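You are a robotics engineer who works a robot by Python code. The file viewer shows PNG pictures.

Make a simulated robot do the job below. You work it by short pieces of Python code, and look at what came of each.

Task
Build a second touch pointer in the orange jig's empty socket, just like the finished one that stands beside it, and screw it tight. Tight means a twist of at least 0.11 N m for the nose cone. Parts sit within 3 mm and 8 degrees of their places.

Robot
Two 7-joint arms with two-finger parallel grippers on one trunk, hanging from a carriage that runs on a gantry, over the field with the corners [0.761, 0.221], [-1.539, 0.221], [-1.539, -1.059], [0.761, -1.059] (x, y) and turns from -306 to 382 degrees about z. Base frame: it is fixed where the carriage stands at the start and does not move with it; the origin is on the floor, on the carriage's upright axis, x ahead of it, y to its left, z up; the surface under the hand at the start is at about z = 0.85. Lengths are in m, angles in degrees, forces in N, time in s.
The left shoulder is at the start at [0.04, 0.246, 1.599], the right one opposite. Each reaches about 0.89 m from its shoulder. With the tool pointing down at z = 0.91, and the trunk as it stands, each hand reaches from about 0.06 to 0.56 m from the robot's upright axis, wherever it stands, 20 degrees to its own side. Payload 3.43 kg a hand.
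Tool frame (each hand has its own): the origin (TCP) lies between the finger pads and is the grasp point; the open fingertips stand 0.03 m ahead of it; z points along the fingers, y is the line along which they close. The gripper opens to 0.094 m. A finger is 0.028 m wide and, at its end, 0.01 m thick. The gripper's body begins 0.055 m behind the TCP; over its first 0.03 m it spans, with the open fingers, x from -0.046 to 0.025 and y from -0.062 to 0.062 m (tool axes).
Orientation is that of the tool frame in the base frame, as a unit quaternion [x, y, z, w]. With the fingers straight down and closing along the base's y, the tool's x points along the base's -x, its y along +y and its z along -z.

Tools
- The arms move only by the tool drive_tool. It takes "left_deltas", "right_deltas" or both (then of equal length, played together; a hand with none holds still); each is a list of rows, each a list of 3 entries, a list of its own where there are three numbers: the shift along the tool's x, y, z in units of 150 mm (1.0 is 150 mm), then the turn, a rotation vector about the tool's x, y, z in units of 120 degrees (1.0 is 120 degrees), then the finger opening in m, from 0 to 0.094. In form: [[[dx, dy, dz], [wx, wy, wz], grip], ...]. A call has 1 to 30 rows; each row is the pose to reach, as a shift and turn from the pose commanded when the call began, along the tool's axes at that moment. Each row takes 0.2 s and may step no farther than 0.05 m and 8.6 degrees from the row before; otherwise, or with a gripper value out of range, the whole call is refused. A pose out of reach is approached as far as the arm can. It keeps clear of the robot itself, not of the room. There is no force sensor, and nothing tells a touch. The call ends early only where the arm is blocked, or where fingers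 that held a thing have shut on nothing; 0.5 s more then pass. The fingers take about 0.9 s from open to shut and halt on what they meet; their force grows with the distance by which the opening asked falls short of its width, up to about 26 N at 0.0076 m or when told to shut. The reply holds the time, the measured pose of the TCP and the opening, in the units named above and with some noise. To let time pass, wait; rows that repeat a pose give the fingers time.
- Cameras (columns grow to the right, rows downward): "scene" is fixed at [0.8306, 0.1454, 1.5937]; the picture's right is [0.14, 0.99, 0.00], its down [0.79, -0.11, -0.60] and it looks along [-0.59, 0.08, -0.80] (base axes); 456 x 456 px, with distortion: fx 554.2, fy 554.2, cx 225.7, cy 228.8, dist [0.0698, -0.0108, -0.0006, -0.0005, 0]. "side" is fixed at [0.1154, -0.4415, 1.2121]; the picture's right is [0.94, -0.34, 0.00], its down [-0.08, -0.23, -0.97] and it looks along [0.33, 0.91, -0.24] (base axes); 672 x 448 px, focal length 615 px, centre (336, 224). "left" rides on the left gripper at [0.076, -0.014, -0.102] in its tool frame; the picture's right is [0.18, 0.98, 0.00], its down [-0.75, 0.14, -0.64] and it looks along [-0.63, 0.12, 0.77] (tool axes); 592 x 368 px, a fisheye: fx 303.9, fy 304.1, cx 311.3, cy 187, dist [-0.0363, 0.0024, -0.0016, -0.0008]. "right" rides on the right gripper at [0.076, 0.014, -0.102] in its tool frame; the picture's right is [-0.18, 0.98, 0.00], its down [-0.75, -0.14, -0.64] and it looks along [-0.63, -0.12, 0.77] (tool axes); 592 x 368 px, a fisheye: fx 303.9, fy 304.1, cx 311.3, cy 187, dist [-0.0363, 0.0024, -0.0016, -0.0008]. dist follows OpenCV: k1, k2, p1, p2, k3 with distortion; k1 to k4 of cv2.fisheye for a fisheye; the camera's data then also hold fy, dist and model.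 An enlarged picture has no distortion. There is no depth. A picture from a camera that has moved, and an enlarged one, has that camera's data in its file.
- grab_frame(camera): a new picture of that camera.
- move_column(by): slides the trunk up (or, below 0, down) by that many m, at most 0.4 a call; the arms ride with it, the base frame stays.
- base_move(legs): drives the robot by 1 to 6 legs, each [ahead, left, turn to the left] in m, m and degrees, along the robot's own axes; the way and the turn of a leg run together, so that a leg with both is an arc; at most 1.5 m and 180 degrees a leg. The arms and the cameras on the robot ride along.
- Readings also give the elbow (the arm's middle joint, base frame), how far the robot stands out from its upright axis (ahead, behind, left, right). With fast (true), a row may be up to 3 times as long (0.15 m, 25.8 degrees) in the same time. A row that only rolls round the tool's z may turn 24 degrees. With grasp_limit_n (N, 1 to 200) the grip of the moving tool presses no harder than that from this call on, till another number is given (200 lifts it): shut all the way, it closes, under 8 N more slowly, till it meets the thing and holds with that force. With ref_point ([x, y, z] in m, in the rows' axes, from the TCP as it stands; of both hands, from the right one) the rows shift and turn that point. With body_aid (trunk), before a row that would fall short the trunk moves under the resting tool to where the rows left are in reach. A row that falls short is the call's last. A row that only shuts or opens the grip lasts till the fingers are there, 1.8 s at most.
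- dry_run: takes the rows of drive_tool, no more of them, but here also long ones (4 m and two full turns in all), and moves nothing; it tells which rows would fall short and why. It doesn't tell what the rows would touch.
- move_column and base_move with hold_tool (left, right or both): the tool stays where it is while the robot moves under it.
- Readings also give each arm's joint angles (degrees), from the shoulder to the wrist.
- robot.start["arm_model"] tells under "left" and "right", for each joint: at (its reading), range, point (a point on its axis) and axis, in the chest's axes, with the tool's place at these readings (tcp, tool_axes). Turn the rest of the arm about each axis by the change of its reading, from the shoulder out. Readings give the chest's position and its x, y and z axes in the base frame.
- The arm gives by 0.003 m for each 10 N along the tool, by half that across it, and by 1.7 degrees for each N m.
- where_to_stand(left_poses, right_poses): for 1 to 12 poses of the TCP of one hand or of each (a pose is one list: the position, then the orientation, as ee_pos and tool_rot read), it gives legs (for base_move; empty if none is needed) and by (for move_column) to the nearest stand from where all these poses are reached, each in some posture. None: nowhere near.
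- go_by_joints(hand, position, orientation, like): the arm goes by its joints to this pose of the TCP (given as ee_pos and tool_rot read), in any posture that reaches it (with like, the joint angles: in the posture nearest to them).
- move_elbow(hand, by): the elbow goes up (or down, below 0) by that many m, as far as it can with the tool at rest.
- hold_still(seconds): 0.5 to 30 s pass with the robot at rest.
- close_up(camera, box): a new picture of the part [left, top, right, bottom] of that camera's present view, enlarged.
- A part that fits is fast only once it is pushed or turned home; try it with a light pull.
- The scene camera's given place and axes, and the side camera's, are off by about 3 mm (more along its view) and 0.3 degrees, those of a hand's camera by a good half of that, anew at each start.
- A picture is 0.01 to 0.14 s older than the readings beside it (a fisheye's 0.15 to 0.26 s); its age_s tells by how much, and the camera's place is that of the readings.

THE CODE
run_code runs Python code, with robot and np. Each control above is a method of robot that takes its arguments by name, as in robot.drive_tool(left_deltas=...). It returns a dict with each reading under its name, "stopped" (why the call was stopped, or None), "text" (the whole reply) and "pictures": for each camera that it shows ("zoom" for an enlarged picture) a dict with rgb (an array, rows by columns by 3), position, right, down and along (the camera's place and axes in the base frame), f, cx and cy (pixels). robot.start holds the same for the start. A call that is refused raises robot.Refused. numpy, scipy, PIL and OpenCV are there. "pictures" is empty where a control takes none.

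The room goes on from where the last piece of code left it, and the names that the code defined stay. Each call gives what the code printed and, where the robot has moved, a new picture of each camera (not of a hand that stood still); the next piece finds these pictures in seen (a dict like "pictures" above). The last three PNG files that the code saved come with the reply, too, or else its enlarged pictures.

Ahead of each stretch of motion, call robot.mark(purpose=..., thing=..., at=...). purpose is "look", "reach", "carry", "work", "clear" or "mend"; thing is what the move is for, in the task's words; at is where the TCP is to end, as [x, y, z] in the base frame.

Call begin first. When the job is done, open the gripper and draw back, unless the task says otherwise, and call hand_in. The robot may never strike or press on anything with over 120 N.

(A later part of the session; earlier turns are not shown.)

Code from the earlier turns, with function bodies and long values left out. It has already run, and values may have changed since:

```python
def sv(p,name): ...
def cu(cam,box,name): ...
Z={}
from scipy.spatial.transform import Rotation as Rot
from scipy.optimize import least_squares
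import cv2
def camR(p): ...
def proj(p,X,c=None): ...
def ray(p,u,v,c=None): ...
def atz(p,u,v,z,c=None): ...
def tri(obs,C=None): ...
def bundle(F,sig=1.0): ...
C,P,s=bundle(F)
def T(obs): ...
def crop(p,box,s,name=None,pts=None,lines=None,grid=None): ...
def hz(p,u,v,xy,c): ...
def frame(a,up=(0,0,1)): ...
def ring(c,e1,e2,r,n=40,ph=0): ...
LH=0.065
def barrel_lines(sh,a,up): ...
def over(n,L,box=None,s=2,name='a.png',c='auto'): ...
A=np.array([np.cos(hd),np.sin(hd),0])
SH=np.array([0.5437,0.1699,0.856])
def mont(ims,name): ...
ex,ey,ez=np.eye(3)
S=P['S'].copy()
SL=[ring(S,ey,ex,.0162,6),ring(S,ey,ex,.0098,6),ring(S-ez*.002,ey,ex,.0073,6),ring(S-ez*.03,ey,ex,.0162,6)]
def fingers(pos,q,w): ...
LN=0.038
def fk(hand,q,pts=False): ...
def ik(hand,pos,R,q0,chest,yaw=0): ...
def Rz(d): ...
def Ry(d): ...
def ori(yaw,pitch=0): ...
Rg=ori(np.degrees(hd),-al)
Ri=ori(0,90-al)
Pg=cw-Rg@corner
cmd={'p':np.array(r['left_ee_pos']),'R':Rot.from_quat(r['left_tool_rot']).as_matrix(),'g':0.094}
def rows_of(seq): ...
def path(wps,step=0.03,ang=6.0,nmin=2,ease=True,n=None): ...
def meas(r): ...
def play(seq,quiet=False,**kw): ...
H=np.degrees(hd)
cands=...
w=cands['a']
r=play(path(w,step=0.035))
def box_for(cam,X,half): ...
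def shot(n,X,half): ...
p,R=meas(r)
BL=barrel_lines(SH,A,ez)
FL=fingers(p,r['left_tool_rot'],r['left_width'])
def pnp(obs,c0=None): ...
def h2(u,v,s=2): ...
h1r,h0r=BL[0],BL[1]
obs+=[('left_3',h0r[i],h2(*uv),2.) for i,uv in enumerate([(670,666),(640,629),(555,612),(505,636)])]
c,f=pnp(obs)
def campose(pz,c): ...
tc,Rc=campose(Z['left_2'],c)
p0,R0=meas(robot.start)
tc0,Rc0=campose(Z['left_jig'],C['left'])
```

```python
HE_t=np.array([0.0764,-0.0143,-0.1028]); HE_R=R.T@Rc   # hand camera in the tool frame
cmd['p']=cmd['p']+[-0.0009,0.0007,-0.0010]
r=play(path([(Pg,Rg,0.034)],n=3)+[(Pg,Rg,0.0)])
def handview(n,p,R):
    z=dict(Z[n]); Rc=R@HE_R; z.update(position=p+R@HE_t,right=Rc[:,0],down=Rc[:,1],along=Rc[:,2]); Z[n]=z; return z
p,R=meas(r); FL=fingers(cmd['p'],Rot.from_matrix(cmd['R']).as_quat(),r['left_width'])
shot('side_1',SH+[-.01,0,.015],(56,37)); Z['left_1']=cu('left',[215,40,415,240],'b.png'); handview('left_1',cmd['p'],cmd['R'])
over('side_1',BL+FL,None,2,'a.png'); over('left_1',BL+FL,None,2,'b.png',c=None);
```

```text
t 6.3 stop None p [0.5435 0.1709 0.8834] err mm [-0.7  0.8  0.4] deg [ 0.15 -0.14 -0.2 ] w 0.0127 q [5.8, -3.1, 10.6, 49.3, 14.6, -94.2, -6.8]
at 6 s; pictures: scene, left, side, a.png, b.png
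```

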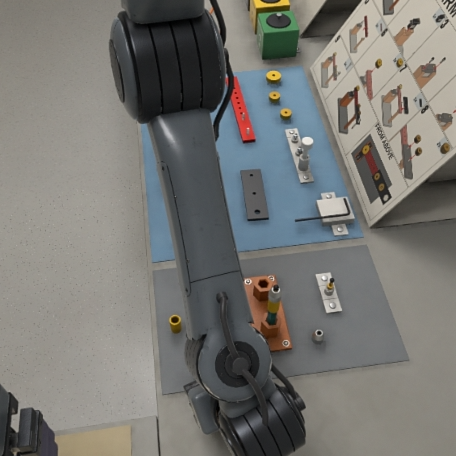

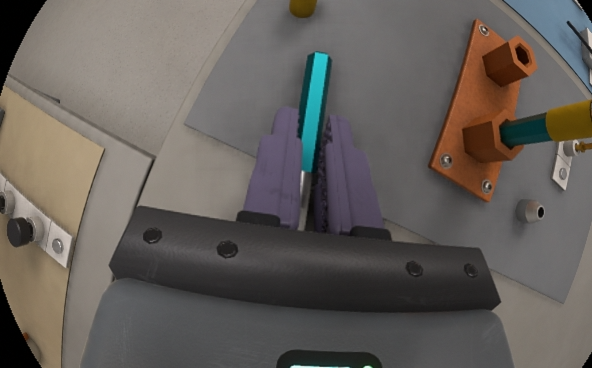

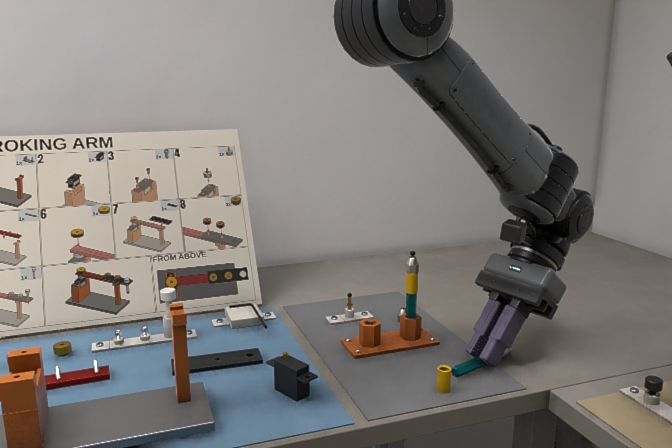

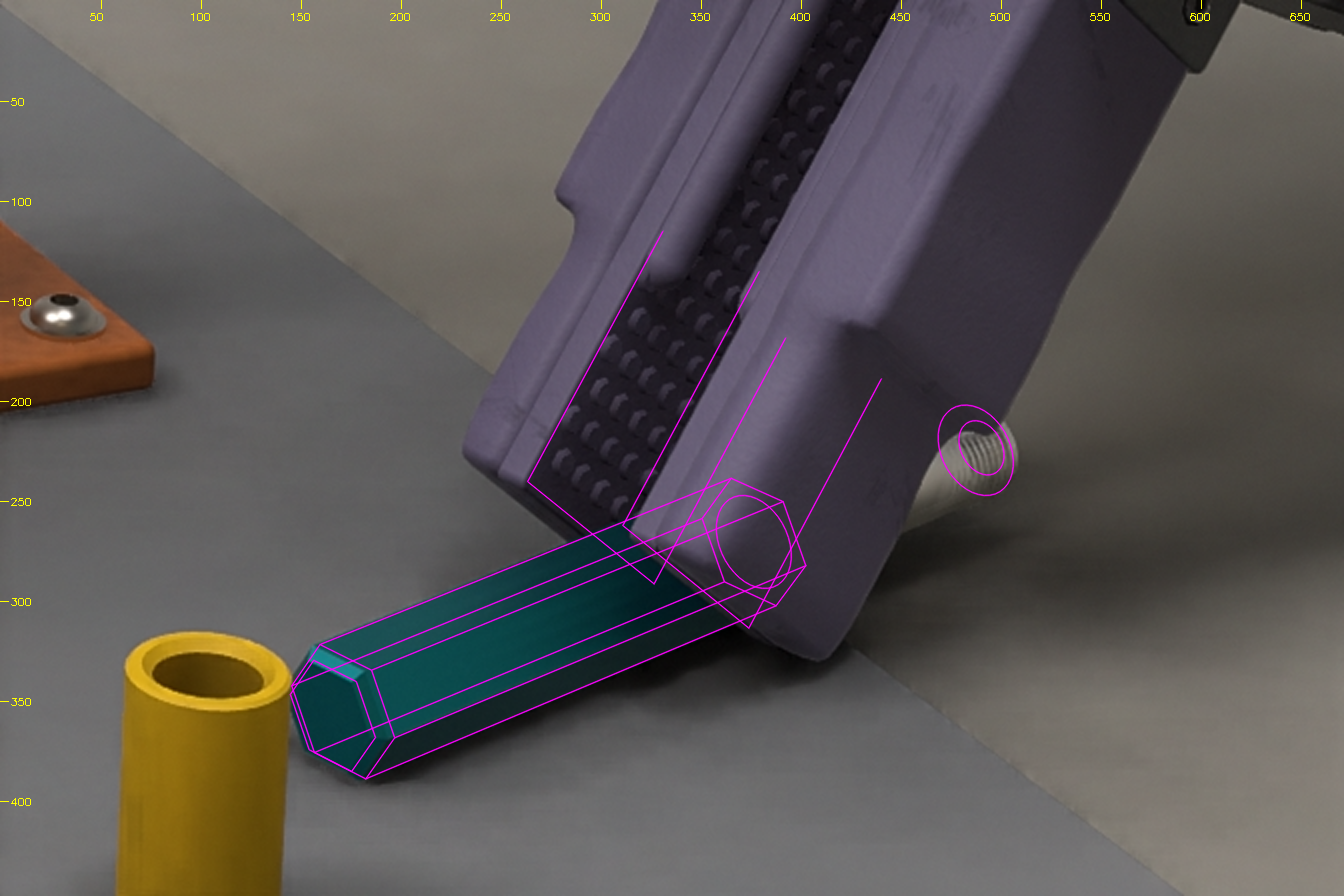

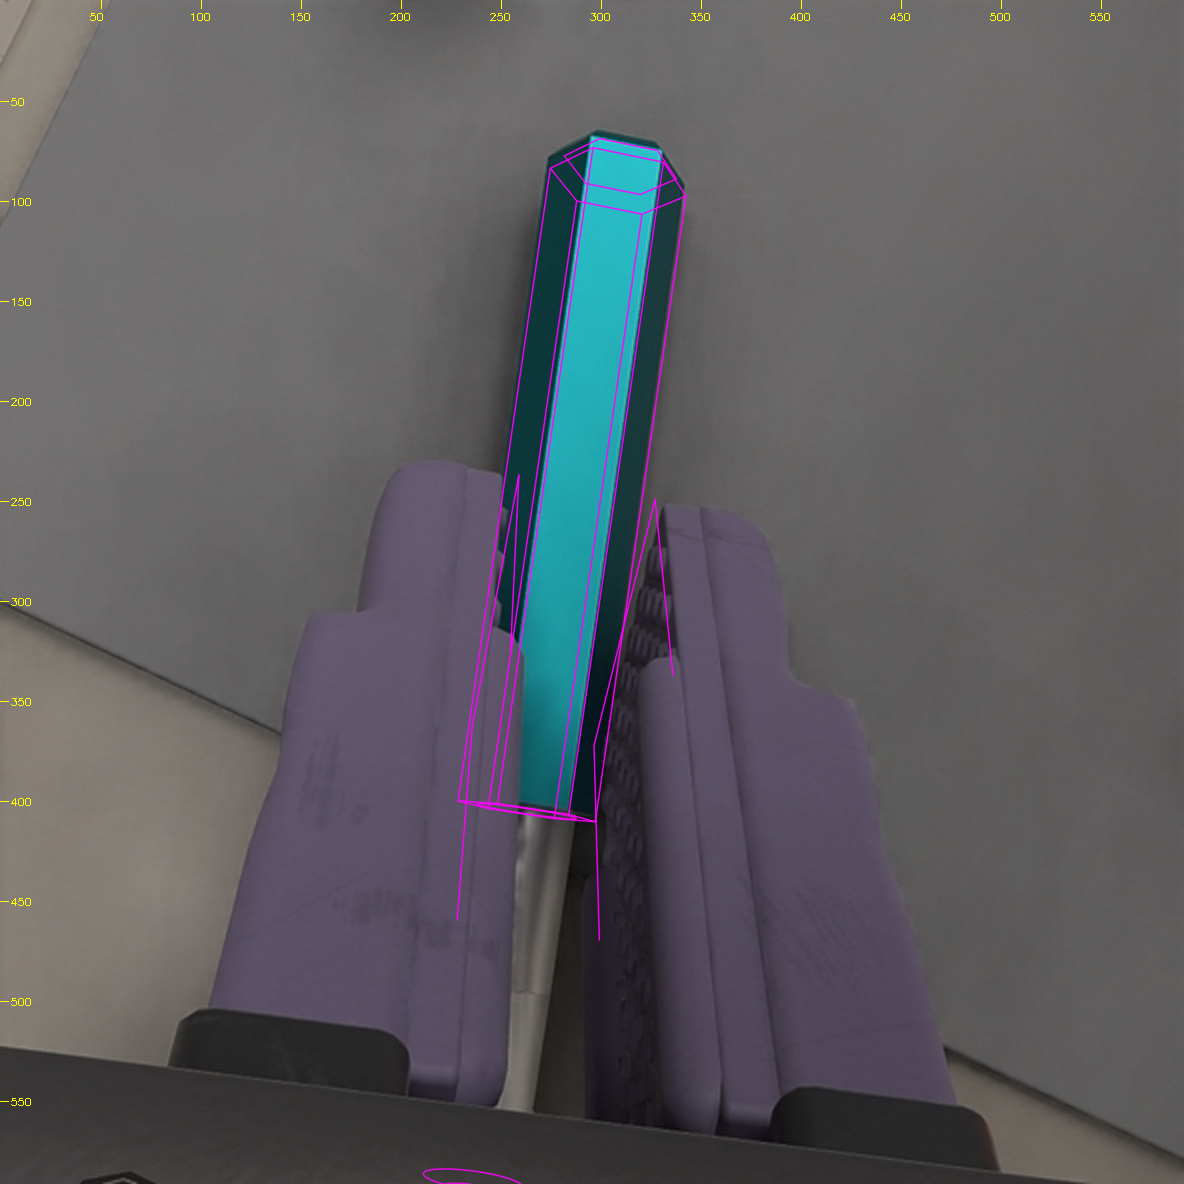

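```python
Rtrue=Rot.from_rotvec(np.radians([.15,-.14,-.2])).as_matrix()@cmd['R']
tail_t=Rg.T@(SH-A*LH-(Pg+[0,0,-.0003])); a_t=Rg.T@A; up_t=Rg.T@ez
def tcp_for(pt_t,X,R): return np.array(X)-R@pt_t
Pa=tcp_for(tail_t,[S[0],S[1],0.8865+0.006],Ri); Pi=tcp_for(tail_t,[S[0],S[1],0.8563],Ri)
wp=[(Pg+[-.002,0,0.035],ori(H,-35),0),([0.465,0.178,0.972],ori(11,0),0),([0.40,0.228,0.982],ori(3,38),0),(Pa+[0,0,.012],Ri,0),(Pa,Ri,0)]
seq=path(wp,step=0.025,ang=6.5)
def hand_pts(w):
    L=[]
    for x in(-.014,0,.014):
        for z in np.linspace(-.055,.03,12):
            for s in(-1,1):
                for t in(0,.01 if z>0.003 else .02): L.append([x,s*(w/2+t),z])
    for x in np.linspace(-.046,.025,6):
        for y in np.linspace(-.062,.062,9):
            for z in(-.055,-.085,-.12): L.append([x,y,z])
    for d in np.array(np.meshgrid([-.01,.04],[-.02,.02],[-.04,.012])).reshape(3,-1).T: L.append(HE_t+d)
    return np.array(L)
OB={'finished':(.4765,.2612,.0145,.980),'socket':(S[0],S[1],.0146,.8865),'sleeve':(.4524,.1264,.008,.878),'servo':(.312,.182,.03,.90),'tip':(.4264,.3614,.007,.892),'cone':(.4978,.3265,.0085,.8702)}
def clearance(seq,extra=None,w=None,skip=()):
    o={}
    for p,R,g in seq:
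        Q=hand_pts(w or g)
        if extra is not None: Q=np.vstack([Q,extra])
        Q=Q@R.T+p
        for k,(x,y,rr,zt) in OB.items():
            if k in skip: continue
            d=np.hypot(np.maximum(np.hypot(Q[:,0]-x,Q[:,1]-y)-rr,0),np.maximum(Q[:,2]-zt,0)).min(); o[k]=min(o.get(k,9),d)
        o['table']=min(o.get('table',9),Q[:,2].min()-.85)
    return {k:round(float(v)*1000,1) for k,v in o.items()}
print(atz(robot.start['pictures']['scene'],204,214,0.895),atz(robot.start['pictures']['side'],285,353,0.895))
print(len(seq),clearance(seq,tail_t+np.outer(np.linspace(0,.103,12),a_t),.013))
print([round((p+R@tail_t)[2],3) for p,R,g in seq])
print(robot.dry_run(left_deltas=rows_of(seq+[(Pi,Ri,0)]))['text'])
```

```text
[0.2804 0.189  0.895 ] [0.2832 0.199  0.895 ]
20 {'finished': 35.5, 'socket': 6.0, 'sleeve': 30.2, 'servo': 57.2, 'tip': 87.9, 'cone': 98.8, 'table': 4.0}
[np.float64(0.859), np.float64(0.867), np.float64(0.879), np.float64(0.889), np.float64(0.897), np.float64(0.903), np.float64(0.907), np.float64(0.909), np.float64(0.91), np.float64(0.909), np.float64(0.909), np.float64(0.909), np.float64(0.91), np.float64(0.911), np.float64(0.912), np.float64(0.912), np.float64(0.909), np.float64(0.904), np.float64(0.896), np.float64(0.892)]
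every row is in reach
at 6 s; pictures: scene, side
```

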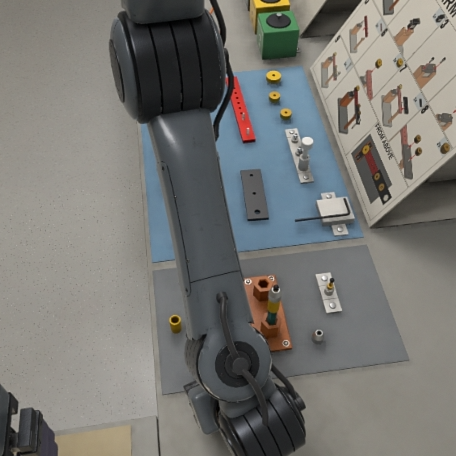

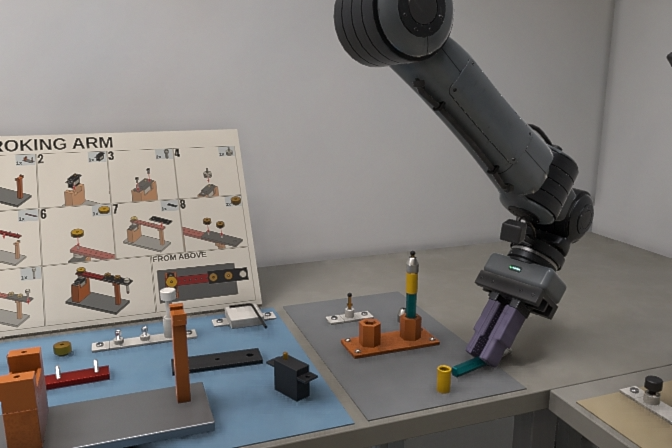

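```python
OB['servo']=(.282,.19,.03,.902)
print(clearance(seq+[(Pi,Ri,0)],None,.013))
robot.mark(purpose='carry',thing='teal barrel, into the orange jig\'s empty socket',at=Pi.tolist())
r=play(seq)
p,R=cmd['p'],cmd['R']
def held_barrel(p,R): return barrel_lines(p+R@(tail_t+a_t*LH),R@a_t,R@up_t)
SL=[ring(S,ey,ex,.0146,6),ring(S,ey,ex,.0094,6),ring(S-ez*.002,ey,ex,.0073,6)]
X=[S[0],S[1],.935]
shot('side_1',X,(84,56)); shot('scene_1',X,42); Z['left_1']=cu('left',[225,0,415,190],'b.png'); handview('left_1',p,R)
L=held_barrel(p,R)+SL
mont([over('side_1',L,(236,0,436,448),2,None),over('scene_1',L,(128,0,328,456),2,None),over('left_1',L,(150,0,450,450),2,None,c=None)],'b.png')
```

```text
{'finished': 35.5, 'socket': 5.4, 'sleeve': 62.7, 'servo': 21.9, 'tip': 78.9, 'cone': 92.9, 'table': 4.0}
t 12.0 stop None p [0.3878 0.2608 0.9579] err mm [-1.8 -0.  -0.2] deg [ 0.1   0.2  -0.21] w 0.0127 q [-46.9, 39.7, -39.2, 88.4, 43.7, 6.4, 40.8]
at 12 s; pictures: scene, left, side, b.png
```

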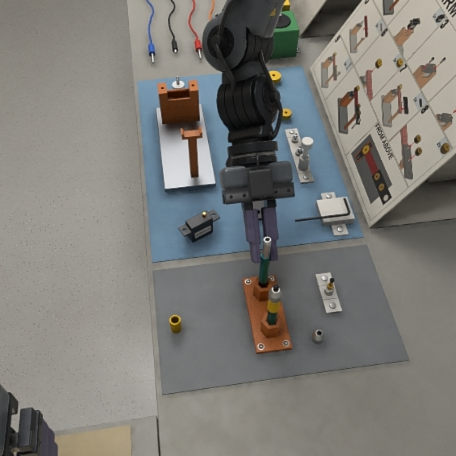

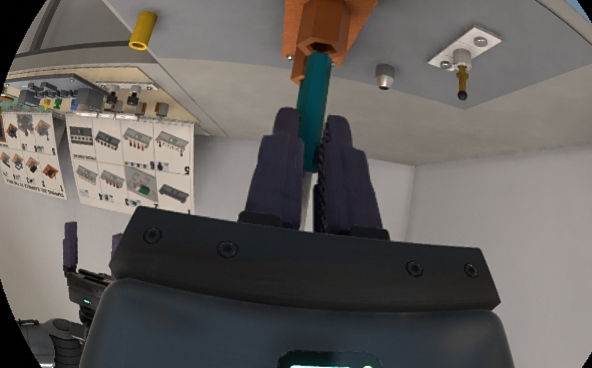

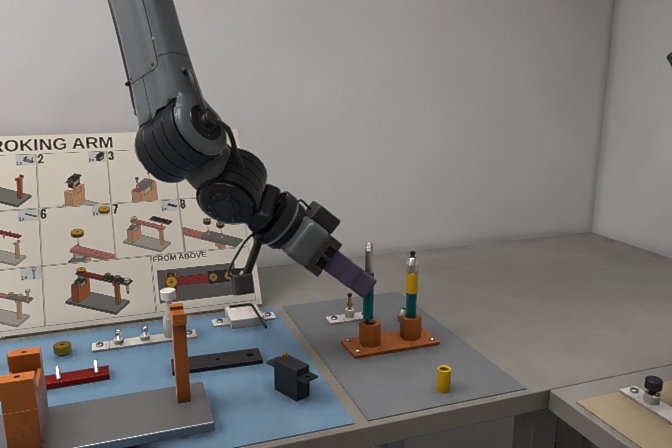

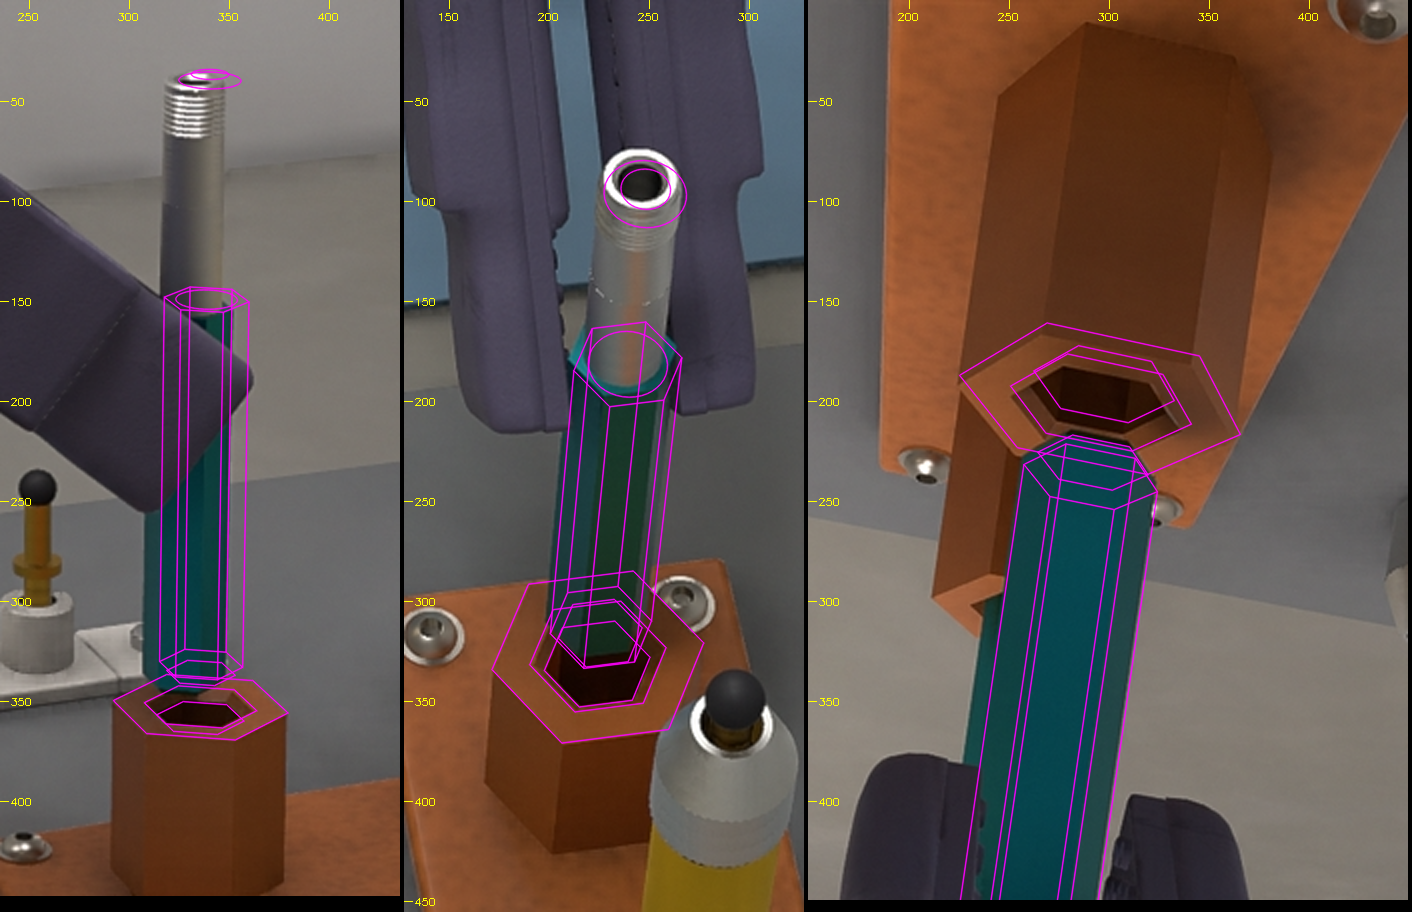

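```python
top,e=T([('side_1',332.7,39.2),('scene_1',245.7,90.3)]); pred=p+R@(tail_t+a_t*(LH+LN)); d=top-pred; print(top,e,d*1000, r['left_elbow'], r['chest position'])
shot('side_2',[S[0],S[1],.90],(48,32)); shot('scene_2',[S[0],S[1],.915],30)
L=held_barrel(p+d,R)+SL
mont([over('side_2',L,(226,0,446,400),2,None),over('scene_2',L,(128,0,328,400),2,None),over('side_1',L,(286,0,386,400),2,None)],'b.png')
```

```text
[0.4139 0.2608 0.9946] [[1.1, 0.8], [0.7, -1.7]] [-2.3138 -0.0009 -0.8929] [0.1434, 0.3693, 1.3954] [0.286, -0.0794, 1.5981]
at 12 s; pictures: b.png
```

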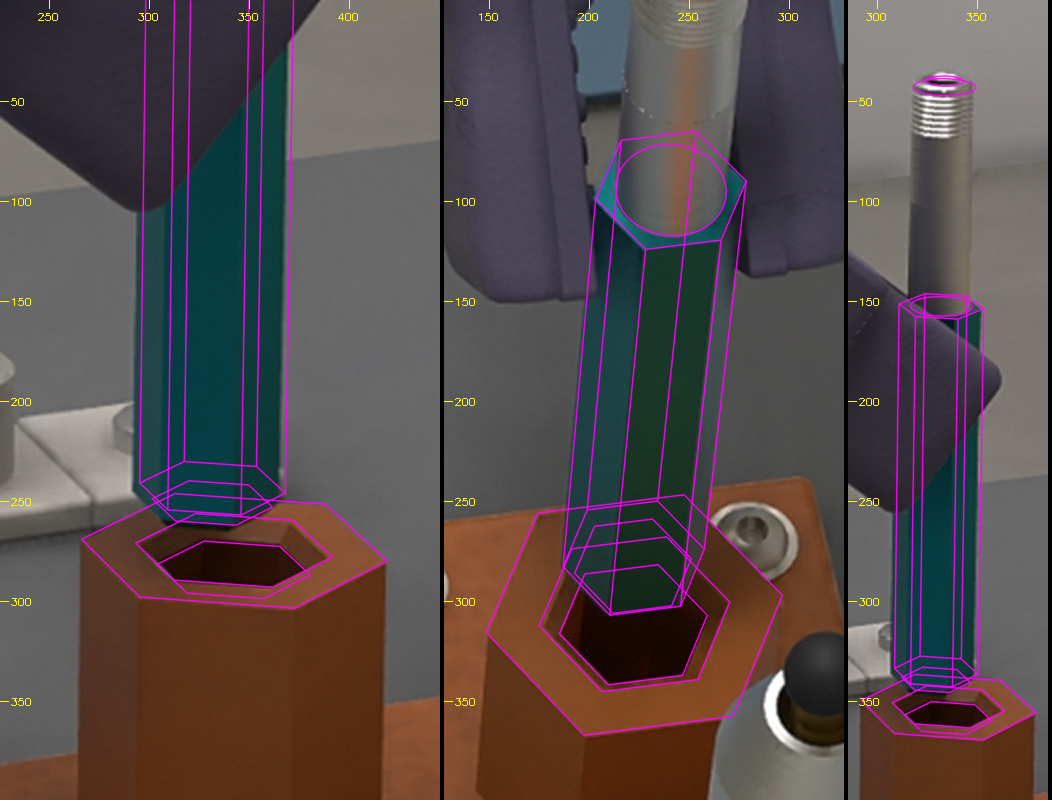

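```python
tail=p+R@tail_t
R1=Ry(-0.2)@Rz(0.2)@R
def bt(dz): return tcp_for(tail_t,tail+[0.0028,0,dz],R1)
seq=[(bt(dz),R1,0) for dz in(-0.0005,-0.002,-0.005,-0.009,-0.014,-0.020,-0.026,-0.031,-0.0335)]
r=play(seq)
p,R=cmd['p'],cmd['R']
shot('side_1',[S[0]+.02,S[1],.915],(84,56)); shot('scene_1',[S[0],S[1],.915],42)
L=barrel_lines(np.array([S[0],S[1],.9212]),ez,-ex)
mont([over('side_1',L,(186,0,486,400),2,None),over('scene_1',L,(128,0,328,400),2,None)],'b.png')
```

```text
t 14.1 stop None p [0.3901 0.2608 0.9248] err mm [-2.   0.1  0.3] deg [0.16 0.04 0.  ] w 0.0127 q [-42.5, 35.0, -39.3, 79.4, 41.7, 10.0, 42.1]
at 14 s; pictures: scene, left, side, b.png
```

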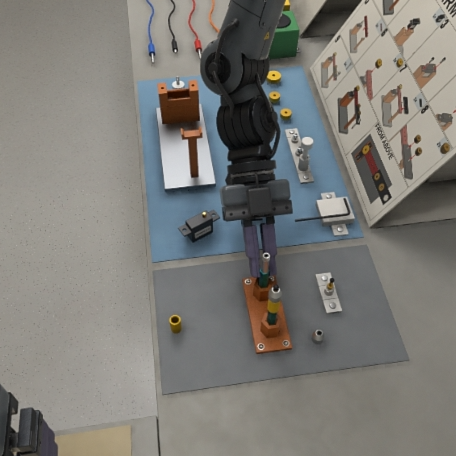

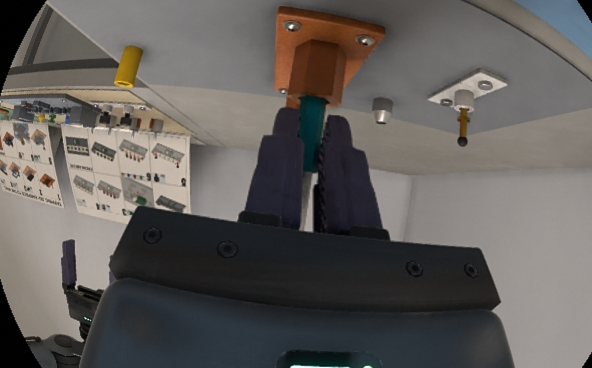

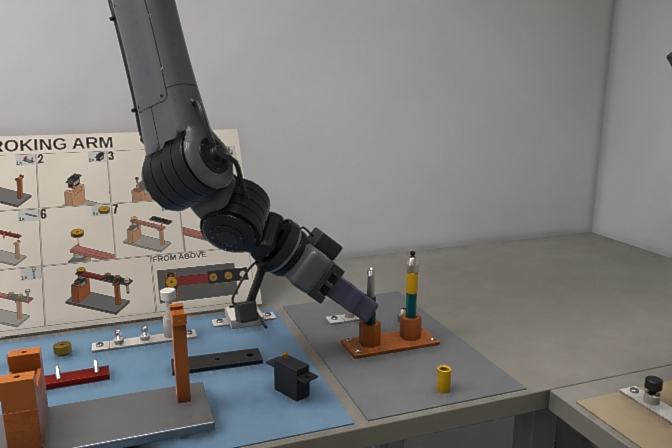

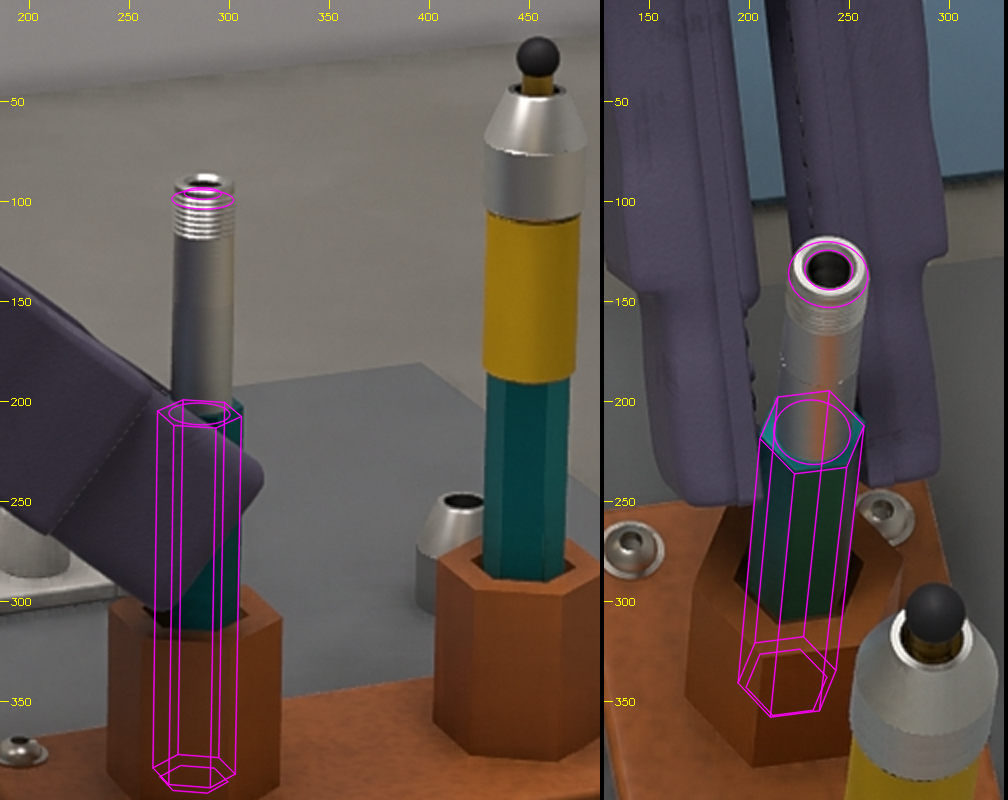

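```python
robot.mark(purpose='work',thing='teal barrel, pressed home in the socket',at=bt(-0.037).tolist())
r=play([(bt(-0.0355),R1,0),(bt(-0.037),R1,0)])
robot.mark(purpose='clear',thing='teal barrel',at=bt(-0.036).tolist())
r=play([(bt(-0.037),R1,0.034)])
shot('side_1',[S[0]+.02,S[1],.935],(56,37)); shot('scene_1',[S[0],S[1],.94],25)
mont([over('side_1',L,(156,0,556,400),2,None),over('scene_1',L,(128,0,328,400),2,None)],'b.png')
```

```text
t 14.6 stop None p [0.3899 0.2601 0.9226] err mm [-2.2 -0.6  1.6] deg [ 0.06 -0.21 -0.05] w 0.0127 q [-42.2, 34.6, -39.3, 78.6, 41.7, 10.7, 42.2]
t 15.4 stop None p [0.3906 0.2605 0.9219] err mm [-1.5 -0.2  0.9] deg [0.16 0.15 0.  ] w 0.0347 q [-42.1, 34.6, -39.3, 78.6, 41.4, 10.3, 42.2]
at 15 s; pictures: scene, left, side, b.png
```

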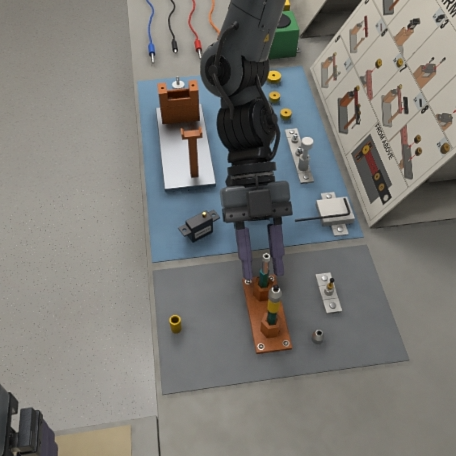

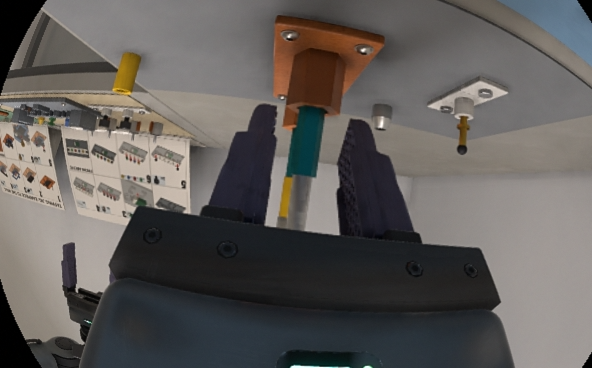

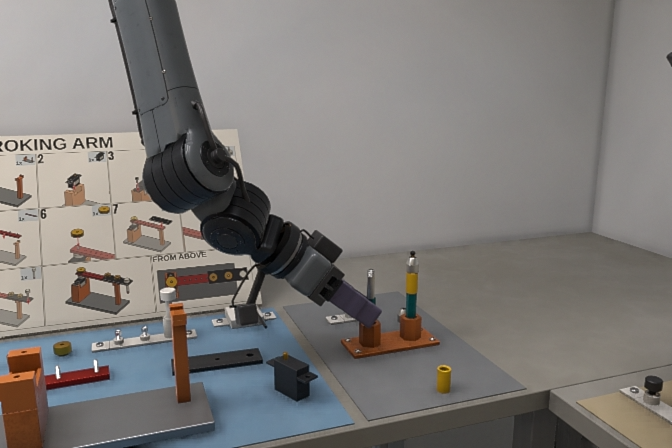

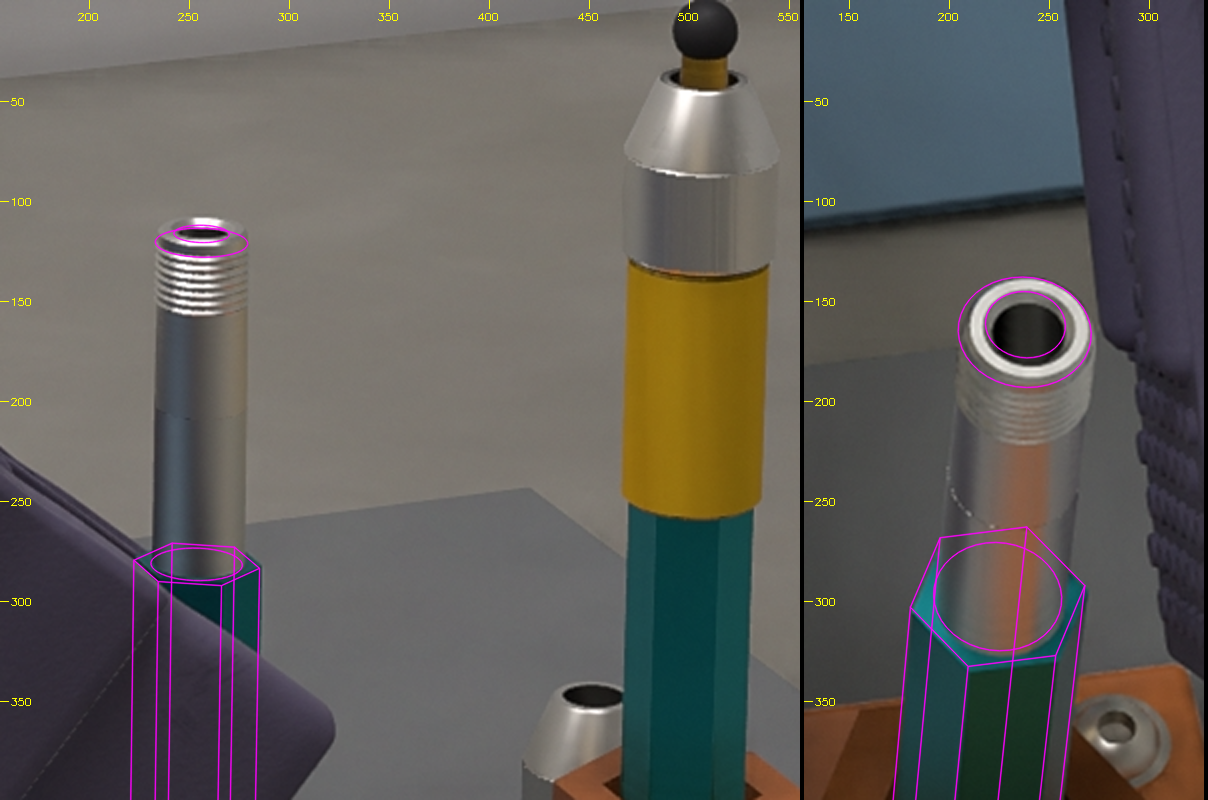

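```python
BT,e=T([('side_1',256.7,113.5),('scene_1',240.2,161.3)]); print(BT,e)
OB['barrel']=(S[0],S[1],.007,.9595)
SLV=np.array([.4525,.1263,.8777])
Ps=np.array([SLV[0]+.001,SLV[1],0.8945])
p=cmd['p']
wp=[(p+[-.018,0,.016],ori(0,48),.034),([0.378,0.225,0.965],ori(0,38),.034),([0.43,0.15,0.955],ori(0,10),.034),(Ps+[0,0,.03],ori(0,0),.034),(Ps+[0,0,.012],ori(0,0),.034)]
seq=path(wp,step=0.028,ang=6.5)
print(len(seq),clearance(seq),[clearance([s])['barrel'] for s in seq])
print(robot.dry_run(left_deltas=rows_of(seq+[(Ps,ori(0),.034)]))['text'])
```

```text
[0.4165 0.2611 0.9597] [[0.2, 0.2], [0.1, -0.4]]
12 {'finished': 45.5, 'socket': 11.4, 'sleeve': 8.9, 'servo': 23.4, 'tip': 69.7, 'cone': 91.6, 'barrel': 4.5, 'table': 26.5} [10.2, 12.4, 4.5, 6.5, 22.2, 31.7, 46.4, 62.0, 67.2, 69.9, 67.0, 66.6]
every row is in reach
at 15 s; pictures: scene, side
```

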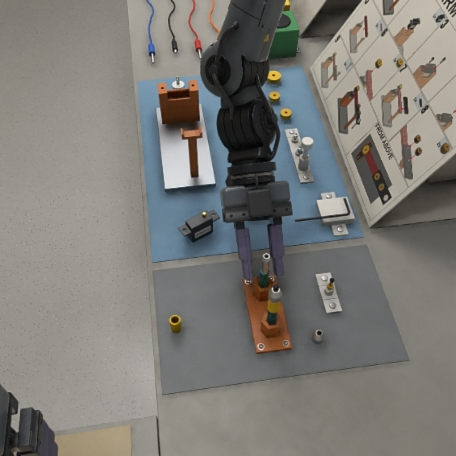

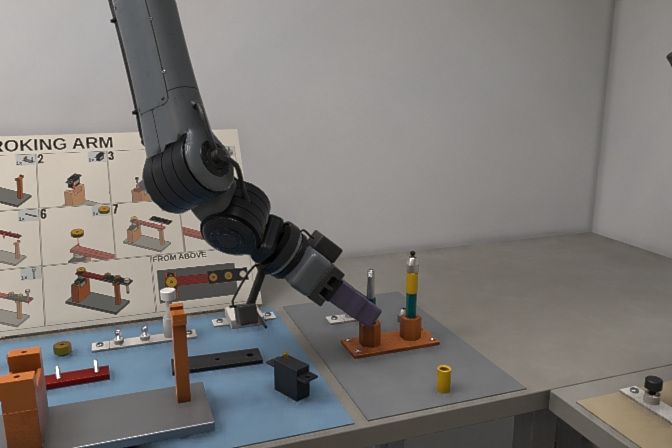

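```python
wp=[(p+[-.028,0,.024],ori(0,47),.034),([0.366,0.222,0.968],ori(0,37),.034),([0.425,0.148,0.955],ori(0,10),.034),(Ps+[0,0,.03],ori(0,0),.034),(Ps+[0,0,.012],ori(0,0),.034)]
seq=path(wp,step=0.027,ang=6.5)
cl=clearance(seq); print(len(seq),cl,[clearance([s])['barrel'] for s in seq])
dr=robot.dry_run(left_deltas=rows_of(seq))['text']; print(dr)
assert cl['barrel']>9 and 'every row' in dr
robot.mark(purpose='reach',thing='yellow sleeve of the touch pointer',at=Ps.tolist())
r=play(seq)
def cyl(c0,c1,rad,n=32):
    a,s,u=frame(np.array(c1)-c0,(1,0,0)); return [ring(np.array(c0),s,u,rad,n),ring(np.array(c1),s,u,rad,n)]
def views(X,L,hs=(56,37),hc=30,lb=(235,60,385,210),name='b.png',pose=None):
    p,R=pose or (cmd['p'],cmd['R'])
    shot('side_1',X,hs); shot('scene_1',X,hc); Z['left_1']=robot.close_up(camera='left',box=list(lb))['pictures']['zoom']; handview('left_1',p,R)
    show(L,name)
def show(L,name='b.png'):
    mont([over('side_1',L,(196,0,476,448),2,None),over('scene_1',L,(98,0,358,448),2,None),over('left_1',L,(156,70,436,520),2,None,c=None)],name)
p,R=meas(r)
views(SLV,cyl(SLV-[0,0,.028],SLV,.0078)+fingers(p,r['left_tool_rot'],r['left_width']),lb=(235,40,385,190),pose=(p,R))
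```

```text
13 {'finished': 45.1, 'socket': 11.0, 'sleeve': 8.9, 'servo': 23.1, 'tip': 69.5, 'cone': 91.2, 'barrel': 10.2, 'table': 26.5} [10.2, 12.9, 19.6, 14.4, 20.5, 32.6, 41.1, 54.8, 65.7, 69.0, 69.3, 66.9, 66.6]
every row is in reach
t 18.5 stop None p [0.4537 0.1269 0.9075] err mm [0.2 0.6 1. ] deg [ 0.    0.11 -0.23] w 0.0347 q [-26.6, 24.8, -28.1, 95.1, -13.6, -59.4, 47.7]
at 18 s; pictures: scene, left, side, b.png
```

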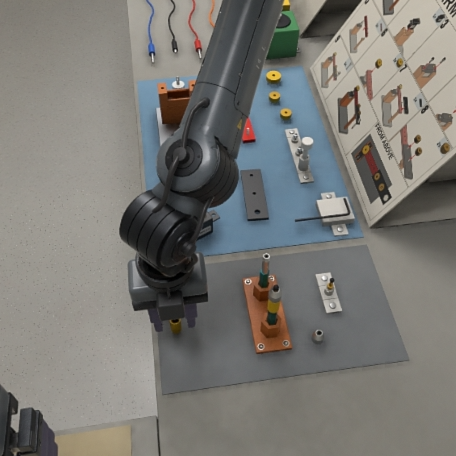

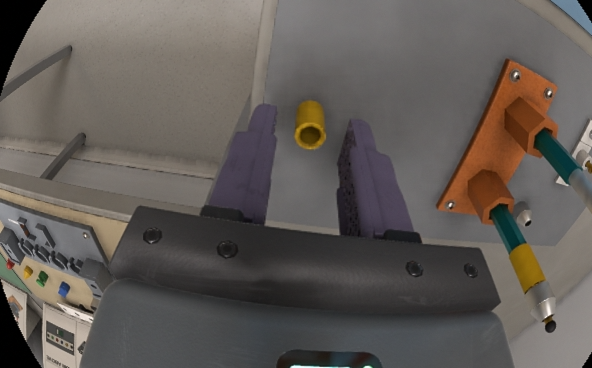

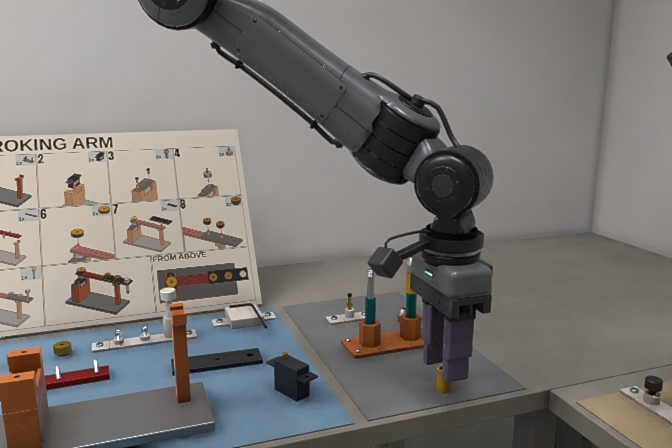

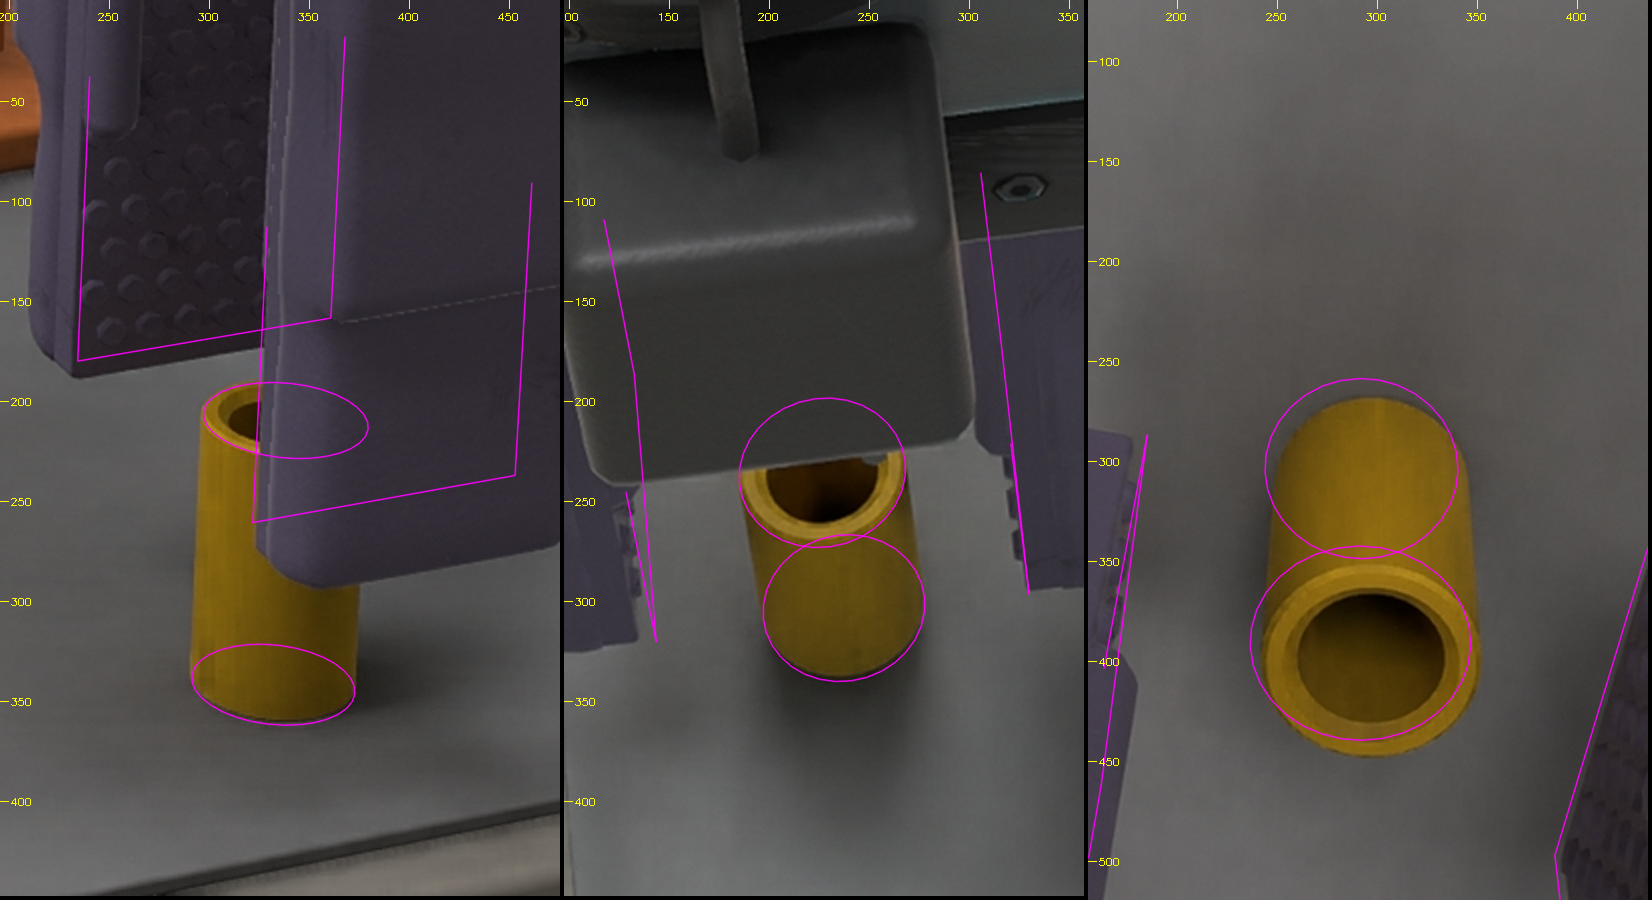

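```python
R0=ori(0)
Ps=np.array([.4527,.1264,.8945])
r=play(path([(Ps,R0,.034)],n=3)+[(Ps,R0,0.)])
assert 0.012<r['left_width']<0.0165
slv_t=R0.T@np.array([0,0,.850-.8942])
Pa=np.array([BT[0]+.0005,BT[1],BT[2]+.004+.0442]); Pi=np.array([BT[0],BT[1],.9212+.0442])
wp=[(Ps+[-.001,.002,.03],R0,0),([.428,.19,1.0],R0,0),([Pa[0]+.001,.247,1.022],R0,0),(Pa+[0,0,.007],R0,0),(Pa,R0,0)]
seq=path(wp,step=0.024)
cl=clearance(seq,ring(slv_t,ex,ey,.0078,8),.015); dr=robot.dry_run(left_deltas=rows_of(seq))['text']; print(len(seq),cl,dr)
assert 'every row' in dr and cl['finished']>10
robot.mark(purpose='carry',thing='yellow sleeve, onto the barrel\'s neck',at=Pi.tolist())
r=play(seq)
B0=BT+[0,0,.004]
L=cyl(B0,B0+[0,0,.0278],.0078)+cyl(BT-[0,0,.02],BT-[0,0,.001],.005)
views(B0,L,lb=(235,40,385,190))
```

```text
t 20.2 stop None p [0.4513 0.1261 0.8956] err mm [-1.4 -0.3  1.1] deg [ 0.    0.23 -0.23] w 0.0143 q [-25.6, 24.4, -29.0, 92.4, -12.5, -57.8, 47.1]
12 {'finished': 31.3, 'socket': 77.2, 'sleeve': 0.0, 'servo': 100.7, 'tip': 112.0, 'cone': 128.2, 'barrel': 4.2, 'table': 4.7} every row is in reach
t 23.1 stop None p [0.4156 0.2608 1.0079] err mm [-1.4 -0.3 -0. ] deg [ 0.    0.11 -0.23] w 0.0143 q [-46.9, 27.0, 7.8, 114.7, -48.2, -57.1, 57.9]
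at 23 s; pictures: scene, left, side, b.png
```

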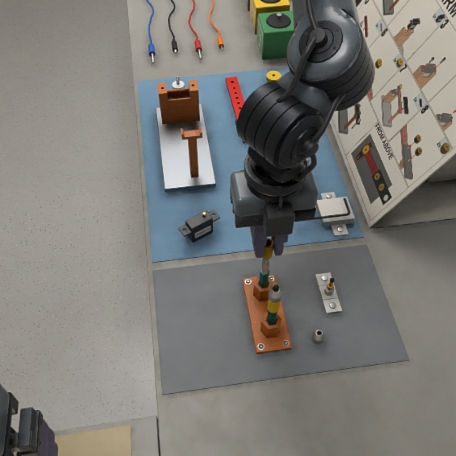

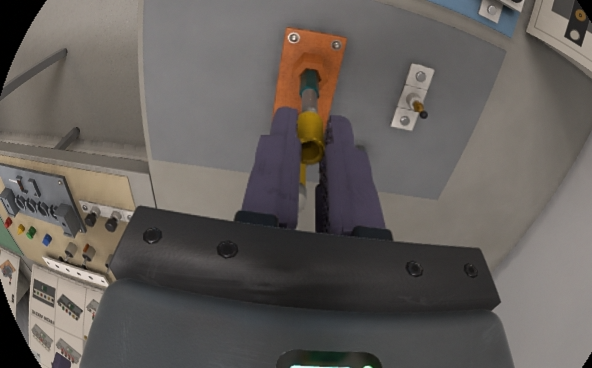

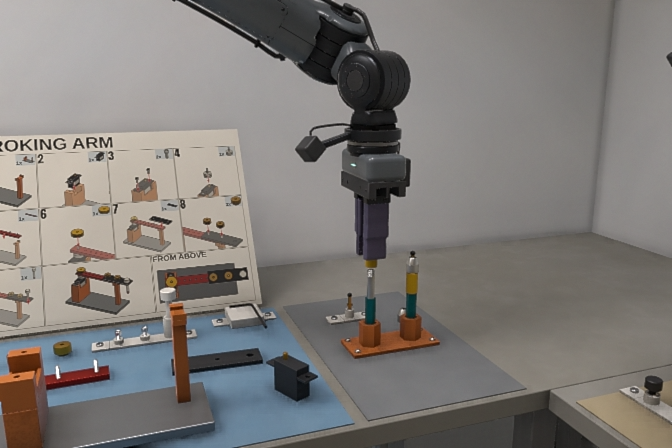

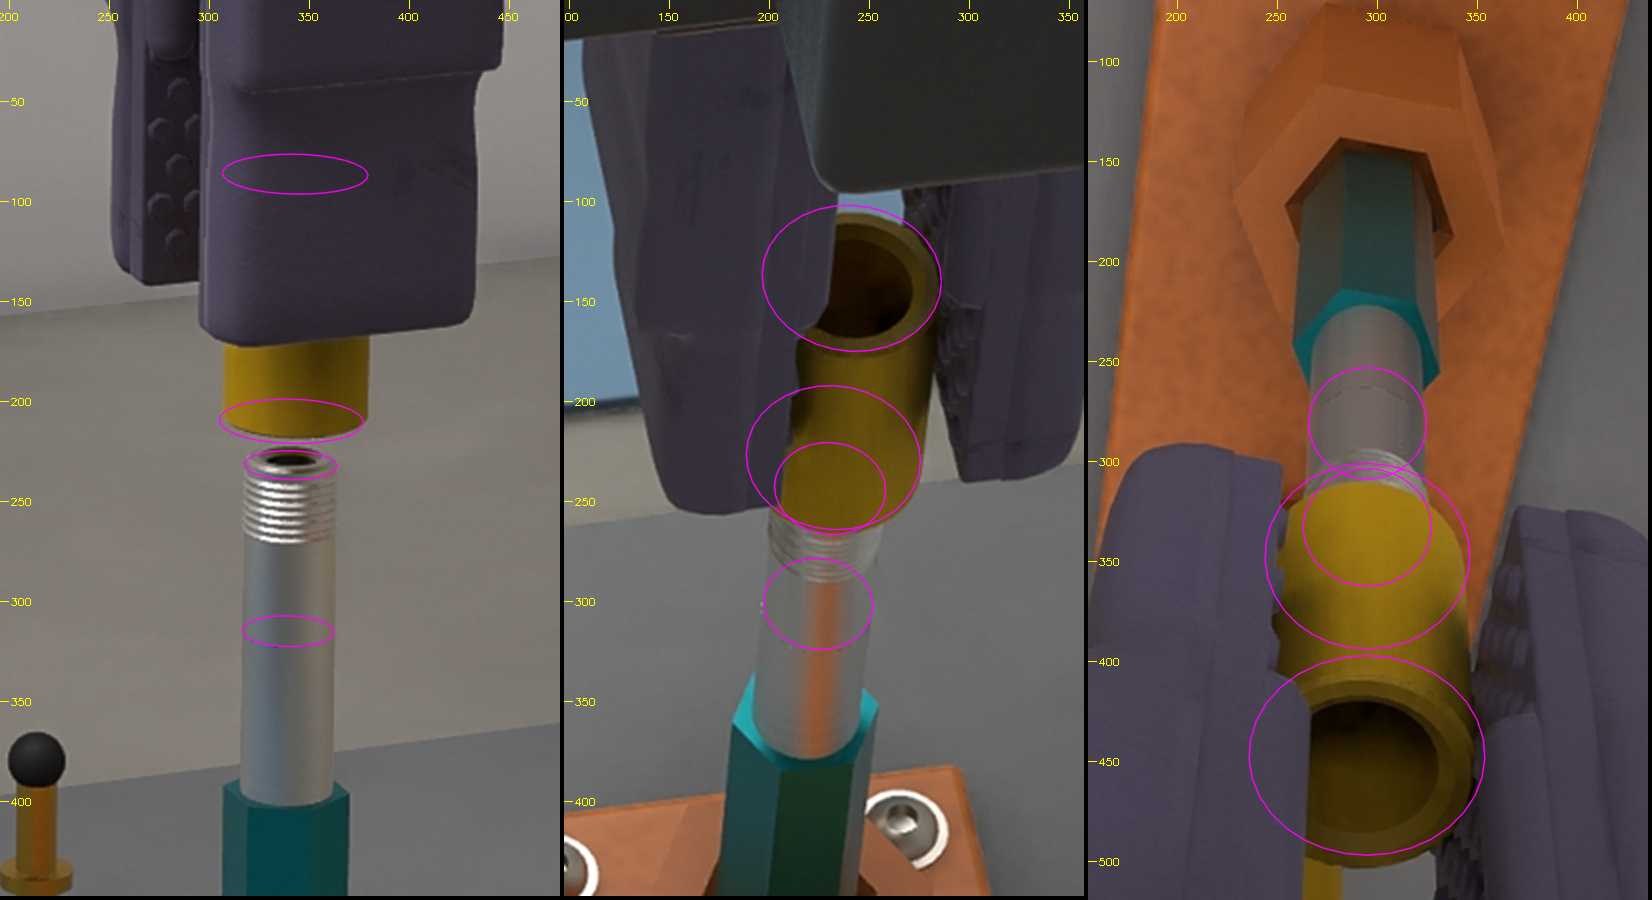

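```python
Pb=cmd['p']+[-.0005,0,0]
r=play([(Pb+[-.0002*min(1,-dz/.04),-.0002*min(1,-dz/.04),dz],R0,0) for dz in(-.001,-.003,-.006,-.010,-.016,-.023,-.030,-.036,-.040,-.0415)])
B0=np.array([S[0]+.0001,S[1]+.0001,.9213])
L=cyl(B0,B0+[0,0,.0278],.0078)+cyl(BT-[0,0,.002],BT-[0,0,.001],.005)
views(B0+[0,0,.015],L,lb=(235,60,385,210))
```

```text
t 25.3 stop None p [0.4159 0.261  0.9674] err mm [-0.4  0.1  1. ] deg [ 0.    0.23 -0.23] w 0.0143 q [-44.3, 27.8, 1.9, 107.0, -37.1, -53.9, 50.1]
at 25 s; pictures: scene, left, side, b.png
```

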